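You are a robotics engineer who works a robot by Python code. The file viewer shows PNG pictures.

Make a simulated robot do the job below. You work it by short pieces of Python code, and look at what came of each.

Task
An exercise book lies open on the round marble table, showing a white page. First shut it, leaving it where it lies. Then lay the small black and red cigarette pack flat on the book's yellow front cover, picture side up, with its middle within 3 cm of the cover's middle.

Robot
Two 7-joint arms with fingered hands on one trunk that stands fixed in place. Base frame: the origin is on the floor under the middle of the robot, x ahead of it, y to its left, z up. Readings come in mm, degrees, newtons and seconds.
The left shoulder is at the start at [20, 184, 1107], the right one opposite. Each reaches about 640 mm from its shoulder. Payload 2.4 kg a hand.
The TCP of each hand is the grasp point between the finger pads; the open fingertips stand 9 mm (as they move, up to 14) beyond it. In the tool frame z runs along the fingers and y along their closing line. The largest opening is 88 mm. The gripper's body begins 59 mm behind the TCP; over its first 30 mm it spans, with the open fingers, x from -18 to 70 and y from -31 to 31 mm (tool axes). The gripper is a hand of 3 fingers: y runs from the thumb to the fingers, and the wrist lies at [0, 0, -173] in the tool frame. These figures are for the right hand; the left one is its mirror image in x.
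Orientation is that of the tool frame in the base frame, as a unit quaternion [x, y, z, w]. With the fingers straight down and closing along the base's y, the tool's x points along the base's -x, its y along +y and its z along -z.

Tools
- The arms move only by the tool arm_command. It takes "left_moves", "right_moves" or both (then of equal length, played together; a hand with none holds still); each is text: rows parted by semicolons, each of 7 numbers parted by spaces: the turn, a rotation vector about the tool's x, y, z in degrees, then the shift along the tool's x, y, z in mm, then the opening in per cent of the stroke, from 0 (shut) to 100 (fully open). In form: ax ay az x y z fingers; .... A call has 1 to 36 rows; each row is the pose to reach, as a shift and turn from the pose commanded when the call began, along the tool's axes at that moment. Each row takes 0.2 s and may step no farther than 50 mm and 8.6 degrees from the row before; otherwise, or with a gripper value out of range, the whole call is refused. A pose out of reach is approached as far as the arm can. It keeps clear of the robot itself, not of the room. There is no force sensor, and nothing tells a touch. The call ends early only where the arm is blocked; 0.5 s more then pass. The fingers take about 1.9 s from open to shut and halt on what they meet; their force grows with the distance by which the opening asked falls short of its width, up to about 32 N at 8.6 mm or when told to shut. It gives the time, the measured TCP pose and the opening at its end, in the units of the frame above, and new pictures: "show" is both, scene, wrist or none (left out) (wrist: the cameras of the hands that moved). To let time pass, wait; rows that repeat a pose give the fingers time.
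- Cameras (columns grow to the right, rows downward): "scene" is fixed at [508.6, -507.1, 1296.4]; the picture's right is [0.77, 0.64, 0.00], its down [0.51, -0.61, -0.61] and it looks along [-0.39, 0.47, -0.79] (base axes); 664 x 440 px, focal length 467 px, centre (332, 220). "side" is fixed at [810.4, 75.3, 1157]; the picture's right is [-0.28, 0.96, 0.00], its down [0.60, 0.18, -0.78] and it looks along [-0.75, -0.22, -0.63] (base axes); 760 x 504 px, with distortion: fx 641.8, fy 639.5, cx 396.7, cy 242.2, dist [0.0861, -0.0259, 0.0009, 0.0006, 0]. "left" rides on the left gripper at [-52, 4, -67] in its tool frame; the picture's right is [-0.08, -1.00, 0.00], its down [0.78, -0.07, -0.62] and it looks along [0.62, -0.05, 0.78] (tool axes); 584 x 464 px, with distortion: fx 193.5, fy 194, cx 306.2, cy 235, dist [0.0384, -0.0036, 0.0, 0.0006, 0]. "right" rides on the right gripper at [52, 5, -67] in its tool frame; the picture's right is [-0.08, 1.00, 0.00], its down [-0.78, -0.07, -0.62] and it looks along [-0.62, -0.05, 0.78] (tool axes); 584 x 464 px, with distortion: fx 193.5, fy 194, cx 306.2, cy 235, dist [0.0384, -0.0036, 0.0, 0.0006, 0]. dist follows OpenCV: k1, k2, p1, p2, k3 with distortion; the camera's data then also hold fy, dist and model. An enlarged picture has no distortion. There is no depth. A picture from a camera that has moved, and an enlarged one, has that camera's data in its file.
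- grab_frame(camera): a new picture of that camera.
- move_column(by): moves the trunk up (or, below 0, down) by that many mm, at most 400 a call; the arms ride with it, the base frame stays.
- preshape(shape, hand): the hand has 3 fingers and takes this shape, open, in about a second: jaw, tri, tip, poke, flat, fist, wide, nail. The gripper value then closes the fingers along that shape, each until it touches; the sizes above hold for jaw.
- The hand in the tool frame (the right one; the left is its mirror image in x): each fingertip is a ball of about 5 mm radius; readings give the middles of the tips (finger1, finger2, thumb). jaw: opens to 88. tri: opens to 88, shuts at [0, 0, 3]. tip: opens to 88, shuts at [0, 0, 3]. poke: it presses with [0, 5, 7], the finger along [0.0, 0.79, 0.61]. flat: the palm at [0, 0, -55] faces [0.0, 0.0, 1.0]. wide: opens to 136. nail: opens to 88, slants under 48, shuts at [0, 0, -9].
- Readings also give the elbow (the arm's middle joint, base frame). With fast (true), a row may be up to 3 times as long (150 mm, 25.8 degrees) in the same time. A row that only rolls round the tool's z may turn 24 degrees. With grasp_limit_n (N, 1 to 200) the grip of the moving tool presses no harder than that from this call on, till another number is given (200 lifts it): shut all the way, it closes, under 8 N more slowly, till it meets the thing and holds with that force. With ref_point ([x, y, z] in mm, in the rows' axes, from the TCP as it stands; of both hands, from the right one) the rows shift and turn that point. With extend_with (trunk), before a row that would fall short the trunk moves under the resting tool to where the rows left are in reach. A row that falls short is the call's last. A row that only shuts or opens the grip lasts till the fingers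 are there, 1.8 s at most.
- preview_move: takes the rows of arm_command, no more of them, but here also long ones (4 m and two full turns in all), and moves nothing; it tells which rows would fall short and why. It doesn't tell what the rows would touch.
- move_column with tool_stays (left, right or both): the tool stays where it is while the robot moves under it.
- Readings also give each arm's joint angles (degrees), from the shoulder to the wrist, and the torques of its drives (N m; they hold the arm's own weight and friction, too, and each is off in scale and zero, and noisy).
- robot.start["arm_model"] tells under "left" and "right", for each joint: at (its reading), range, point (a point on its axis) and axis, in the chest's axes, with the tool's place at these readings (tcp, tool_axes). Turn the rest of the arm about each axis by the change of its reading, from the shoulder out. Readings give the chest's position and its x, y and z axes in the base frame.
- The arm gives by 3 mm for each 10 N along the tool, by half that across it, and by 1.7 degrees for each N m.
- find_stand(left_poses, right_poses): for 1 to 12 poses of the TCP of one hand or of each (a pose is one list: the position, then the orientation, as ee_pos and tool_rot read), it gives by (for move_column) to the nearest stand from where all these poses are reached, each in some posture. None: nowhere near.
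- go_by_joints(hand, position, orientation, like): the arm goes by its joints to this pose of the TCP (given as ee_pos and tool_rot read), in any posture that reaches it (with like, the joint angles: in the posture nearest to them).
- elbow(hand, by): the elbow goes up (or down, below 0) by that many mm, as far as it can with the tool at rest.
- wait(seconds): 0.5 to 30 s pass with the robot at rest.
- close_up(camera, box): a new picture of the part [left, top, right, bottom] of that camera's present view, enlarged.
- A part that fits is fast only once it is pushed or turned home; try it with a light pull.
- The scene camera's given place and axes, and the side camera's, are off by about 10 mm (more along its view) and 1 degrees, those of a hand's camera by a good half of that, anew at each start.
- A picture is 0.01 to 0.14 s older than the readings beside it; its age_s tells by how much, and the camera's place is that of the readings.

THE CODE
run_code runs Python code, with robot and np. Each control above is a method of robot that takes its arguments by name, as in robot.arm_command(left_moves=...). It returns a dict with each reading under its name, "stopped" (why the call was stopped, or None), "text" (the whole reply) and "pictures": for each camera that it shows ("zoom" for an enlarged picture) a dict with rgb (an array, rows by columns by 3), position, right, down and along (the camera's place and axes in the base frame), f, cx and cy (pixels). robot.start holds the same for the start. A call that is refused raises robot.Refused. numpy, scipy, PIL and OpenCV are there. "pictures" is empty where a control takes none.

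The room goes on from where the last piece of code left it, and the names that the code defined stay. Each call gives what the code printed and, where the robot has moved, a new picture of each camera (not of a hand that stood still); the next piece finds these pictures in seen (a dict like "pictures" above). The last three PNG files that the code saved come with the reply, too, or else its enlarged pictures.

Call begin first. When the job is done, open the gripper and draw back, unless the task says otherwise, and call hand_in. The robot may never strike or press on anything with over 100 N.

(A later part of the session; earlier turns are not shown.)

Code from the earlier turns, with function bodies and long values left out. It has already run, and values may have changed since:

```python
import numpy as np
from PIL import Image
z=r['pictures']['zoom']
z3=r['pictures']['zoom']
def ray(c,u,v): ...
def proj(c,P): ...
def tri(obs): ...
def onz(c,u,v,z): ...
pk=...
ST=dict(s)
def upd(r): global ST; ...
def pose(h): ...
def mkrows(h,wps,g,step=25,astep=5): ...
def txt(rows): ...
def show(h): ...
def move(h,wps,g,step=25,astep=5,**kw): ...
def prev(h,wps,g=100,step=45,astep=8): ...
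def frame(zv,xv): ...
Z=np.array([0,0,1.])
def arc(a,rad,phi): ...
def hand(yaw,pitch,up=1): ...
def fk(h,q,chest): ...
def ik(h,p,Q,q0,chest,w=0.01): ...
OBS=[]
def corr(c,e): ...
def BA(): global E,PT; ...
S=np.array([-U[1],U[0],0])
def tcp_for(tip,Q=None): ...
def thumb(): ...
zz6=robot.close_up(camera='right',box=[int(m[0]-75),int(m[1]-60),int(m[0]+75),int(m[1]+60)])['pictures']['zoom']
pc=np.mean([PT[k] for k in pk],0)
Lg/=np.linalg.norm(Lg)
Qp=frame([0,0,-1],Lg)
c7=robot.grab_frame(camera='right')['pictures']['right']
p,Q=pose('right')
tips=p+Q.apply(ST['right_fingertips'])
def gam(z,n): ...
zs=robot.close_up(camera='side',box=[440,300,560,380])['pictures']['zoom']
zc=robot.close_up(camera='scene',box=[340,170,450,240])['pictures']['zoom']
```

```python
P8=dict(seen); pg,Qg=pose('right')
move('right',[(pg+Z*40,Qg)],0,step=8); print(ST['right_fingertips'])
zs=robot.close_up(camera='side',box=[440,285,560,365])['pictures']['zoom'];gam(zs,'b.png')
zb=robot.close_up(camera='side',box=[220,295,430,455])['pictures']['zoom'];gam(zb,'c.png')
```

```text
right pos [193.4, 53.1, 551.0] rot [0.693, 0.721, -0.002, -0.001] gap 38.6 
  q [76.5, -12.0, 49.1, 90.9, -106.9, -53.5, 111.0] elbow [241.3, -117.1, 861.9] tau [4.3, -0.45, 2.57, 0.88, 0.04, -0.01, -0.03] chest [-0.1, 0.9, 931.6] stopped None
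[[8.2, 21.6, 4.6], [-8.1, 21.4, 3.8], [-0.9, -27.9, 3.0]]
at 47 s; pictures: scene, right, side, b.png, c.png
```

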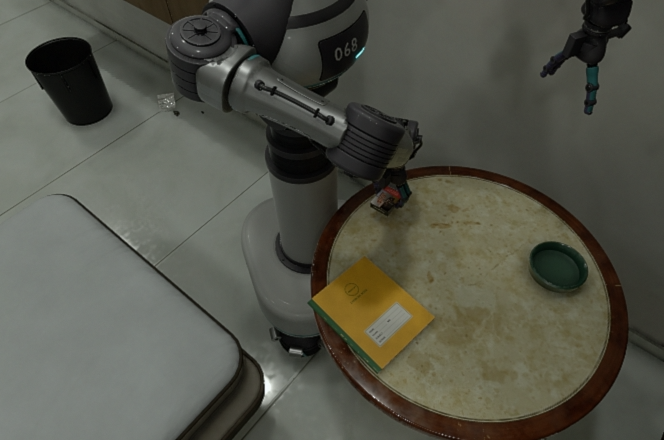

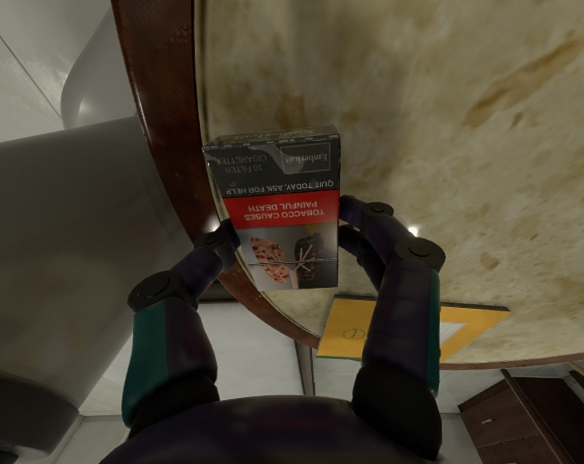

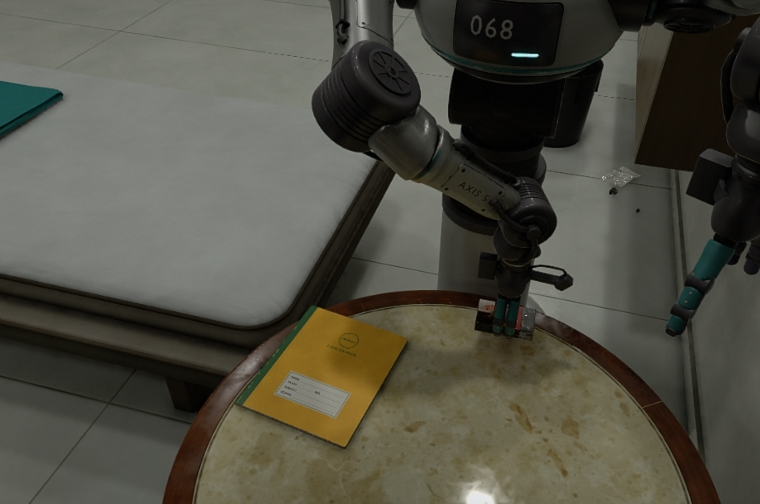

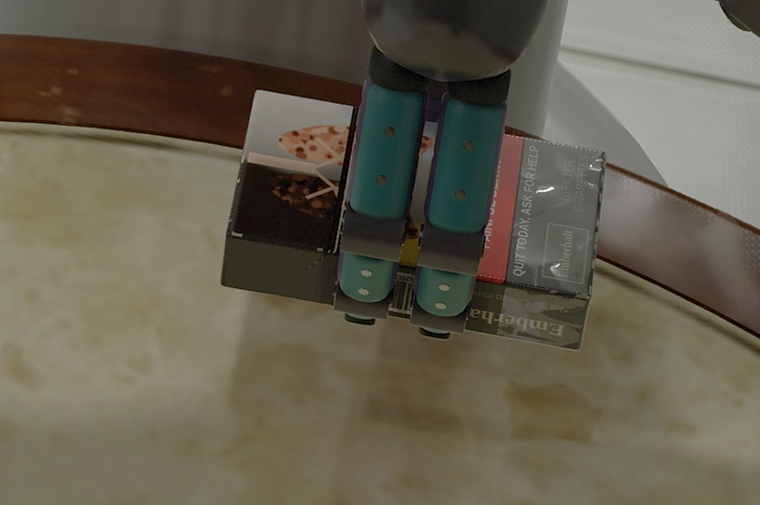

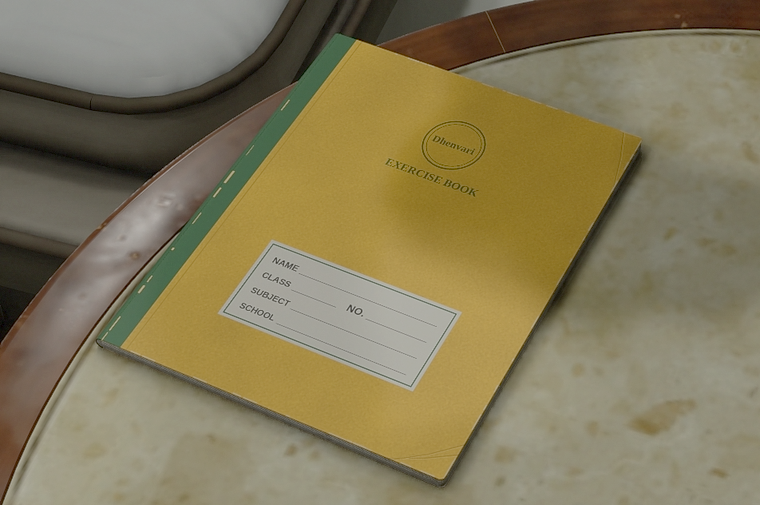

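```python
cor=np.array([onz(corr(zb,E['side']),u,v,504) for u,v in [(338,33),(641,138),(444,479),(97,340)]]);print(cor,cor.mean(0))
print('edge thickness',onz(corr(zb,E['side']),442,487,499))
bc=np.mean([PT[k] for k in('page_far_out','page_near_out','spine_far','spine_near')],0);print(bc)
Qb=frame([0,0,-1],S); off=Qb.apply([-2,-3.2,0]); tb=bc-off
move('right',[([tb[0],tb[1],553],Qb),([tb[0],tb[1],542],Qb),([tb[0],tb[1],530],Qb)],0,step=15)
zs=robot.close_up(camera='side',box=[220,295,430,455])['pictures']['zoom'];gam(zs,'b.png')
```

```text
[[ 201.4 -217.7  504. ]
 [ 224.2  -70.4  504. ]
 [ 404.2  -95.7  504. ]
 [ 383.8 -244.4  504. ]] [ 303.4 -157.1  504. ]
edge thickness [404.5 -96.6 499. ]
[ 302.8 -157.8  503. ]
right pos [306.8, -157.0, 530.4] rot [0.754, 0.656, 0.002, 0.001] gap 38.6 
  q [83.3, 23.7, 37.6, 88.1, -98.3, -35.0, 79.8] elbow [238.9, -265.5, 886.2] tau [4.99, 0.28, 1.56, 0.47, -0.03, 0.05, -0.02] chest [1.1, 0.7, 933.9] stopped None
at 51 s; pictures: scene, right, side, b.png
```

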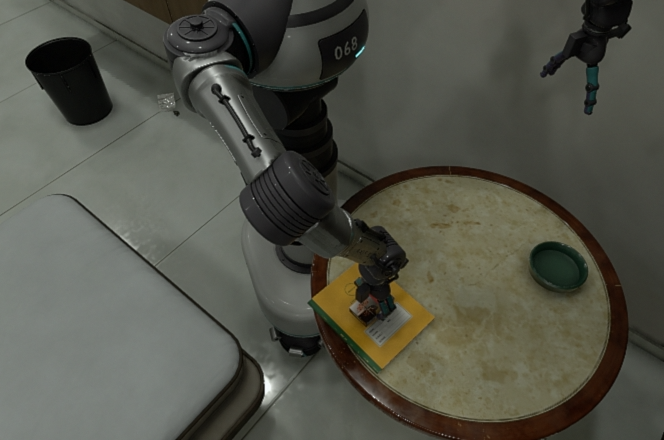

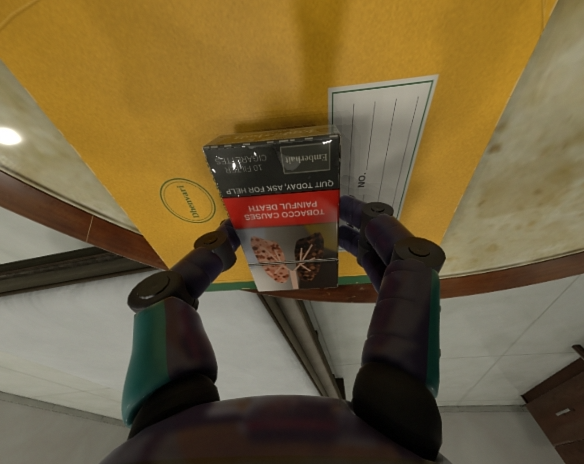

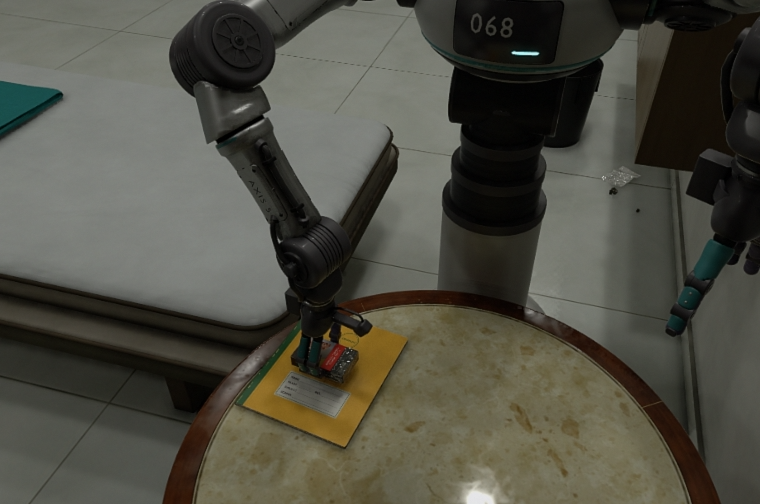

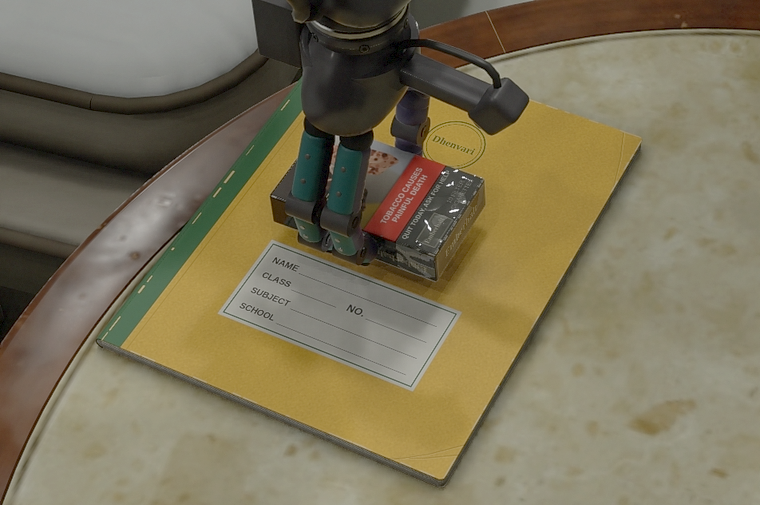

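```python
move('right',[([tb[0],tb[1],520],Qb),([tb[0],tb[1],517.5],Qb),([tb[0],tb[1],516],Qb),([tb[0],tb[1],515],Qb)],0,step=4); print(ST['right_fingertips'])
zs=robot.close_up(camera='side',box=[270,335,380,410])['pictures']['zoom'];gam(zs,'b.png')
zc=robot.close_up(camera='scene',box=[325,275,420,345])['pictures']['zoom'];gam(zc,'c.png')
```

```text
right pos [306.2, -154.3, 515.4] rot [0.757, 0.653, 0.002, 0.001] gap 38.6 
  q [80.1, 22.1, 37.6, 83.9, -97.7, -33.7, 79.1] elbow [239.8, -258.4, 873.4] tau [4.17, -0.1, 1.22, 0.0, 0.03, 0.17, -0.02] chest [0.9, 0.8, 934.0] stopped None
[[7.9, 21.4, 3.5], [-7.8, 21.7, 3.1], [-0.9, -27.9, 3.0]]
at 53 s; pictures: scene, right, side, b.png, c.png
```

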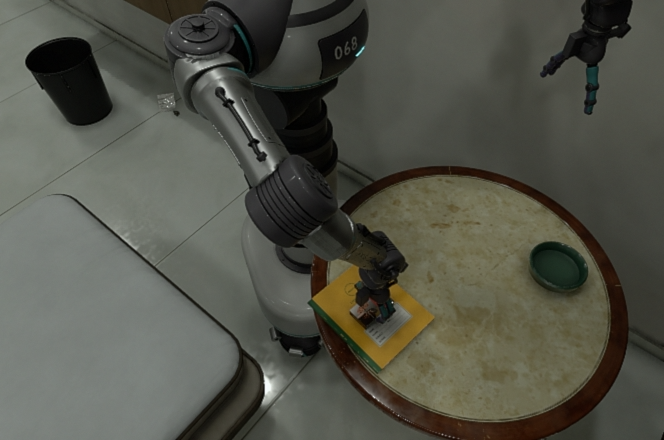

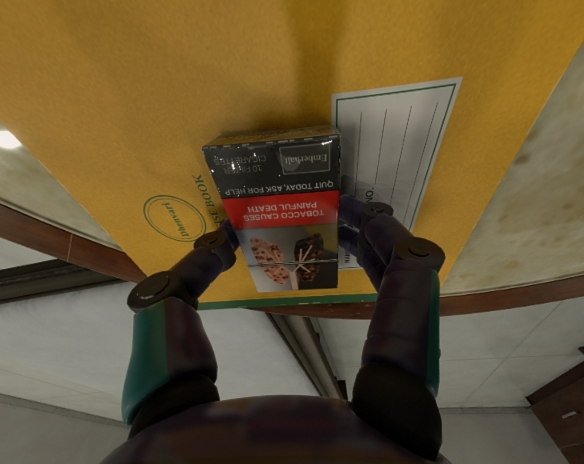

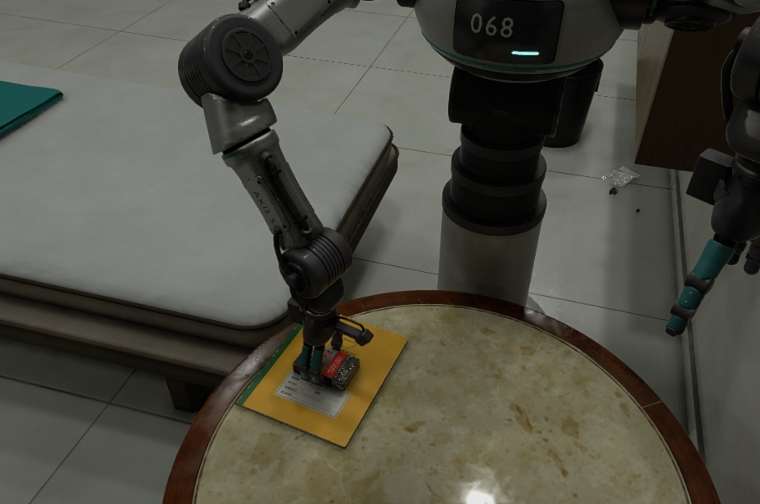

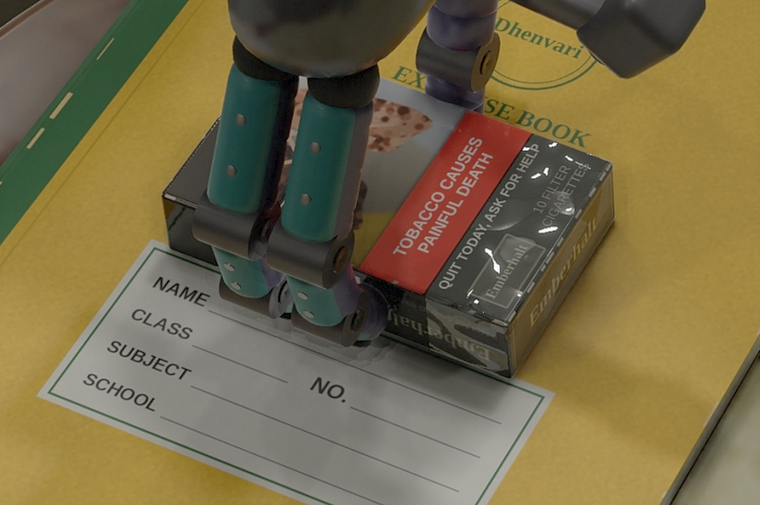

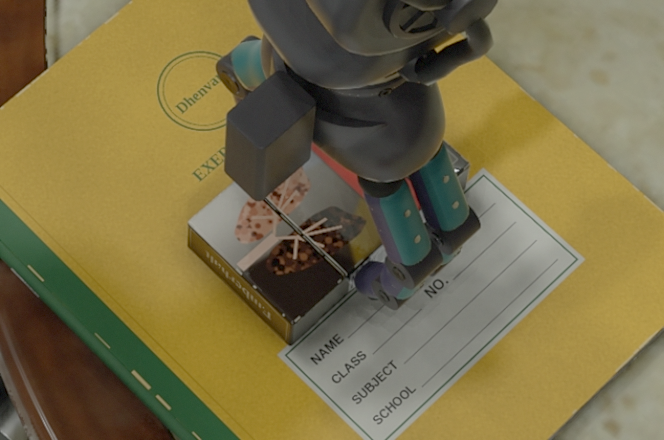

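```python
r=upd(robot.arm_command(right_moves='0 0 0 0 0 0 48; 0 0 0 0 0 0 55; 0 0 0 0 0 -0.5 62; 0 0 0 0 0 -1 70; 0 0 0 0 0 -1 75; 0 0 0 0 0 -1 75')); show('right'); print(ST['right_fingertips'])
if ST['right_finger_gap']>58:
    p,Q=pose('right')
    move('right',[(p+Z*10,Q),(p+Z*25,Q),(p+Z*50,Q)],75,step=10)
    move('right',[(p+Z*170+np.array([0,-50,0]),Q)],100,step=20)
zs=robot.close_up(camera='side',box=[220,295,430,455])['pictures']['zoom'];gam(zs,'b.png')
```

```text
right pos [306.3, -154.4, 515.0] rot [0.758, 0.653, 0.001, 0.001] gap 66.0 
  q [80.1, 22.0, 37.6, 83.8, -97.6, -33.7, 79.0] elbow [239.8, -258.4, 873.4] tau [4.88, 0.25, 1.63, -0.14, 0.04, 0.07, -0.05] chest [1.1, 0.7, 933.9] stopped None
[[7.8, 38.5, 4.0], [-7.0, 38.2, 3.8], [0.6, -39.1, 3.2]]
right pos [307.2, -155.6, 566.1] rot [0.758, 0.653, 0.001, 0.002] gap 66.5 
  q [90.1, 26.7, 38.2, 96.2, -97.9, -38.6, 81.8] elbow [240.9, -277.2, 913.5] tau [4.63, -0.35, 2.2, -0.08, 0.12, 0.09, -0.09] chest [0.0, -0.8, 932.7] stopped None
right pos [305.7, -203.7, 684.8] rot [0.757, 0.653, 0.001, 0.001] gap 88.0 
  q [115.7, 45.1, 37.5, 114.2, -85.7, -52.6, 67.7] elbow [190.0, -339.5, 993.5] tau [4.35, -1.68, 2.57, -0.12, 0.11, 0.03, -0.02] chest [0.3, -0.0, 931.1] stopped None
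at 59 s; pictures: scene, right, side, b.png
```

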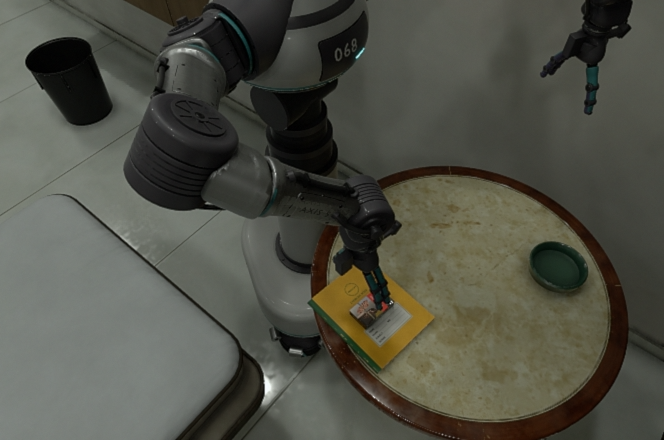

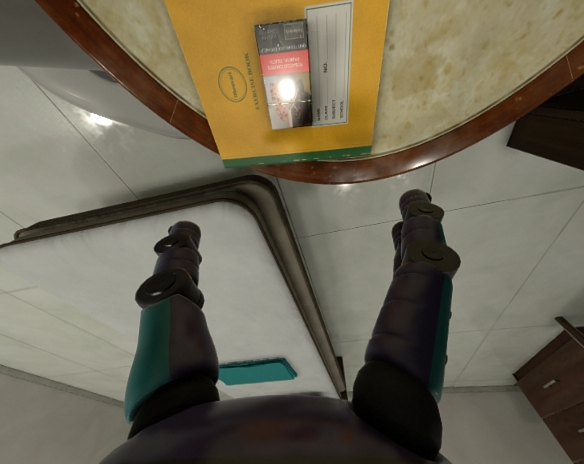

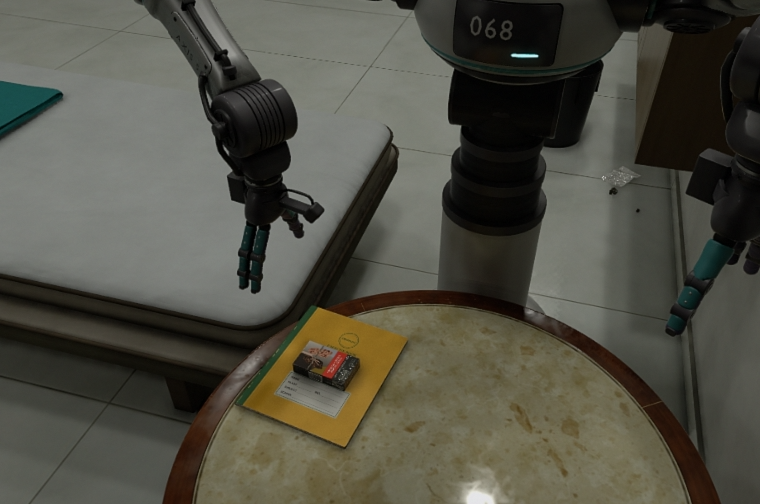

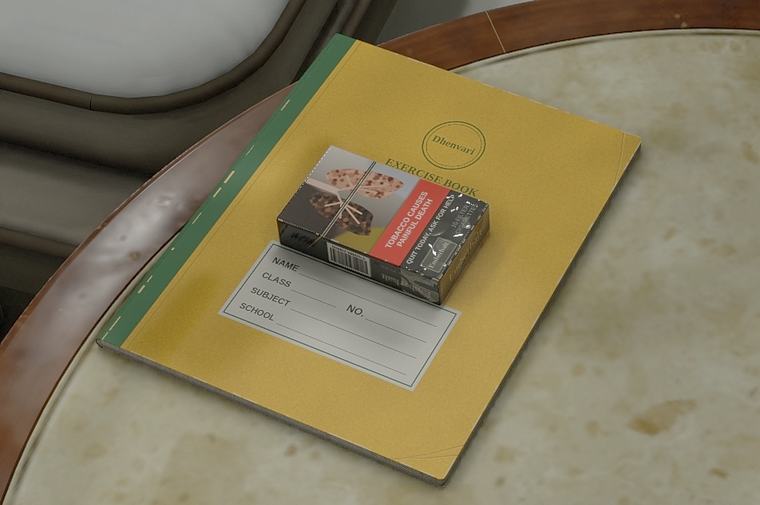

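```python
upd(robot.wait(seconds=2))
cs=corr(zs,E['side'])
pk2=np.array([onz(cs,u,v,517.5) for u,v in [(332,145),(489,204),(438,280),(277,219)]])
cv_=np.array([onz(cs,u,v,504) for u,v in [(338,33),(641,138),(444,479),(97,340)]])
print('pack',pk2.mean(0),'cover',cv_.mean(0),'offset mm',np.linalg.norm((pk2.mean(0)-cv_.mean(0))[:2]).round(1))
print('book corners now vs start',cv_[:,:2]-np.array([onz(corr(z,E['side']),u,v,503.5) for u,v in [(449,129),(671,205),(527,452),(276,350)]])[:,:2])
gam(robot.close_up(camera='side',box=[220,295,430,455])['pictures']['zoom'],'b.png')
```

```text
pack [ 303.2 -156.6  517.5] cover [ 303.4 -157.1  504. ] offset mm 0.6
book corners now vs start [[-0.7  0.7]
 [-0.1 -0.2]
 [ 0.4  0.4]
 [ 1.1  0.1]]
at 61 s; pictures: scene, side, b.png
```

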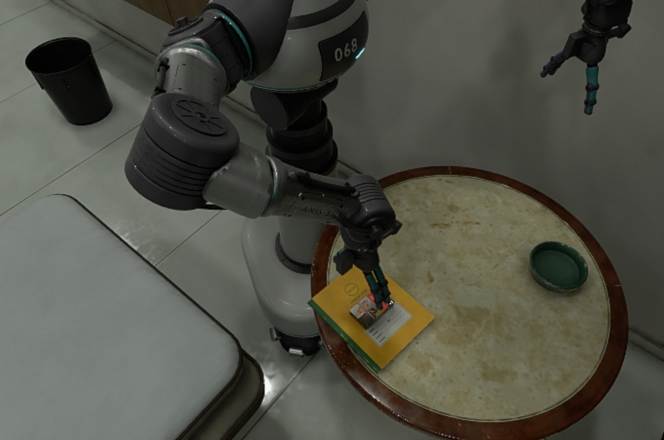

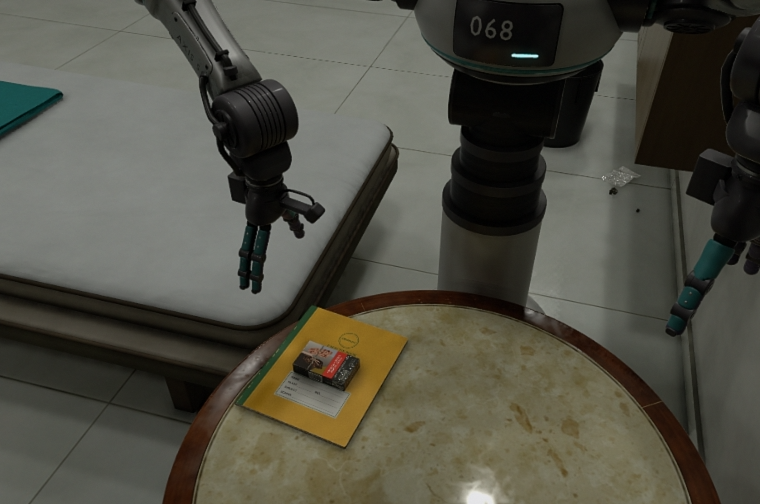

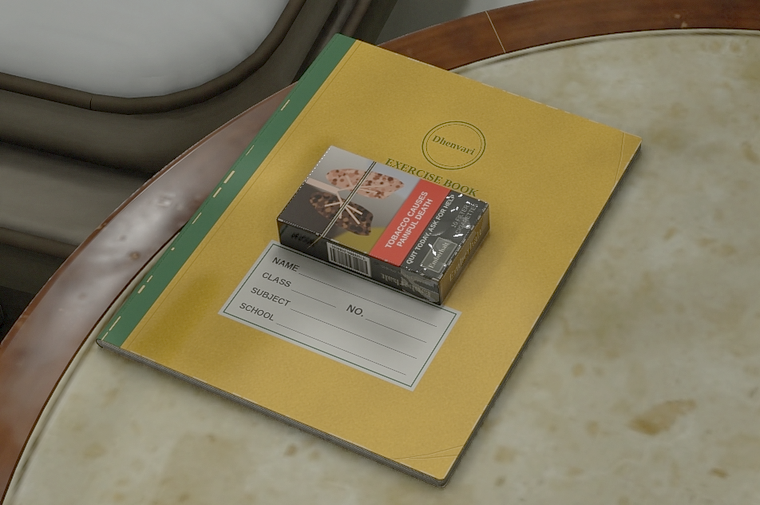

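Request:
hand_in()

```text
Handed in.
```

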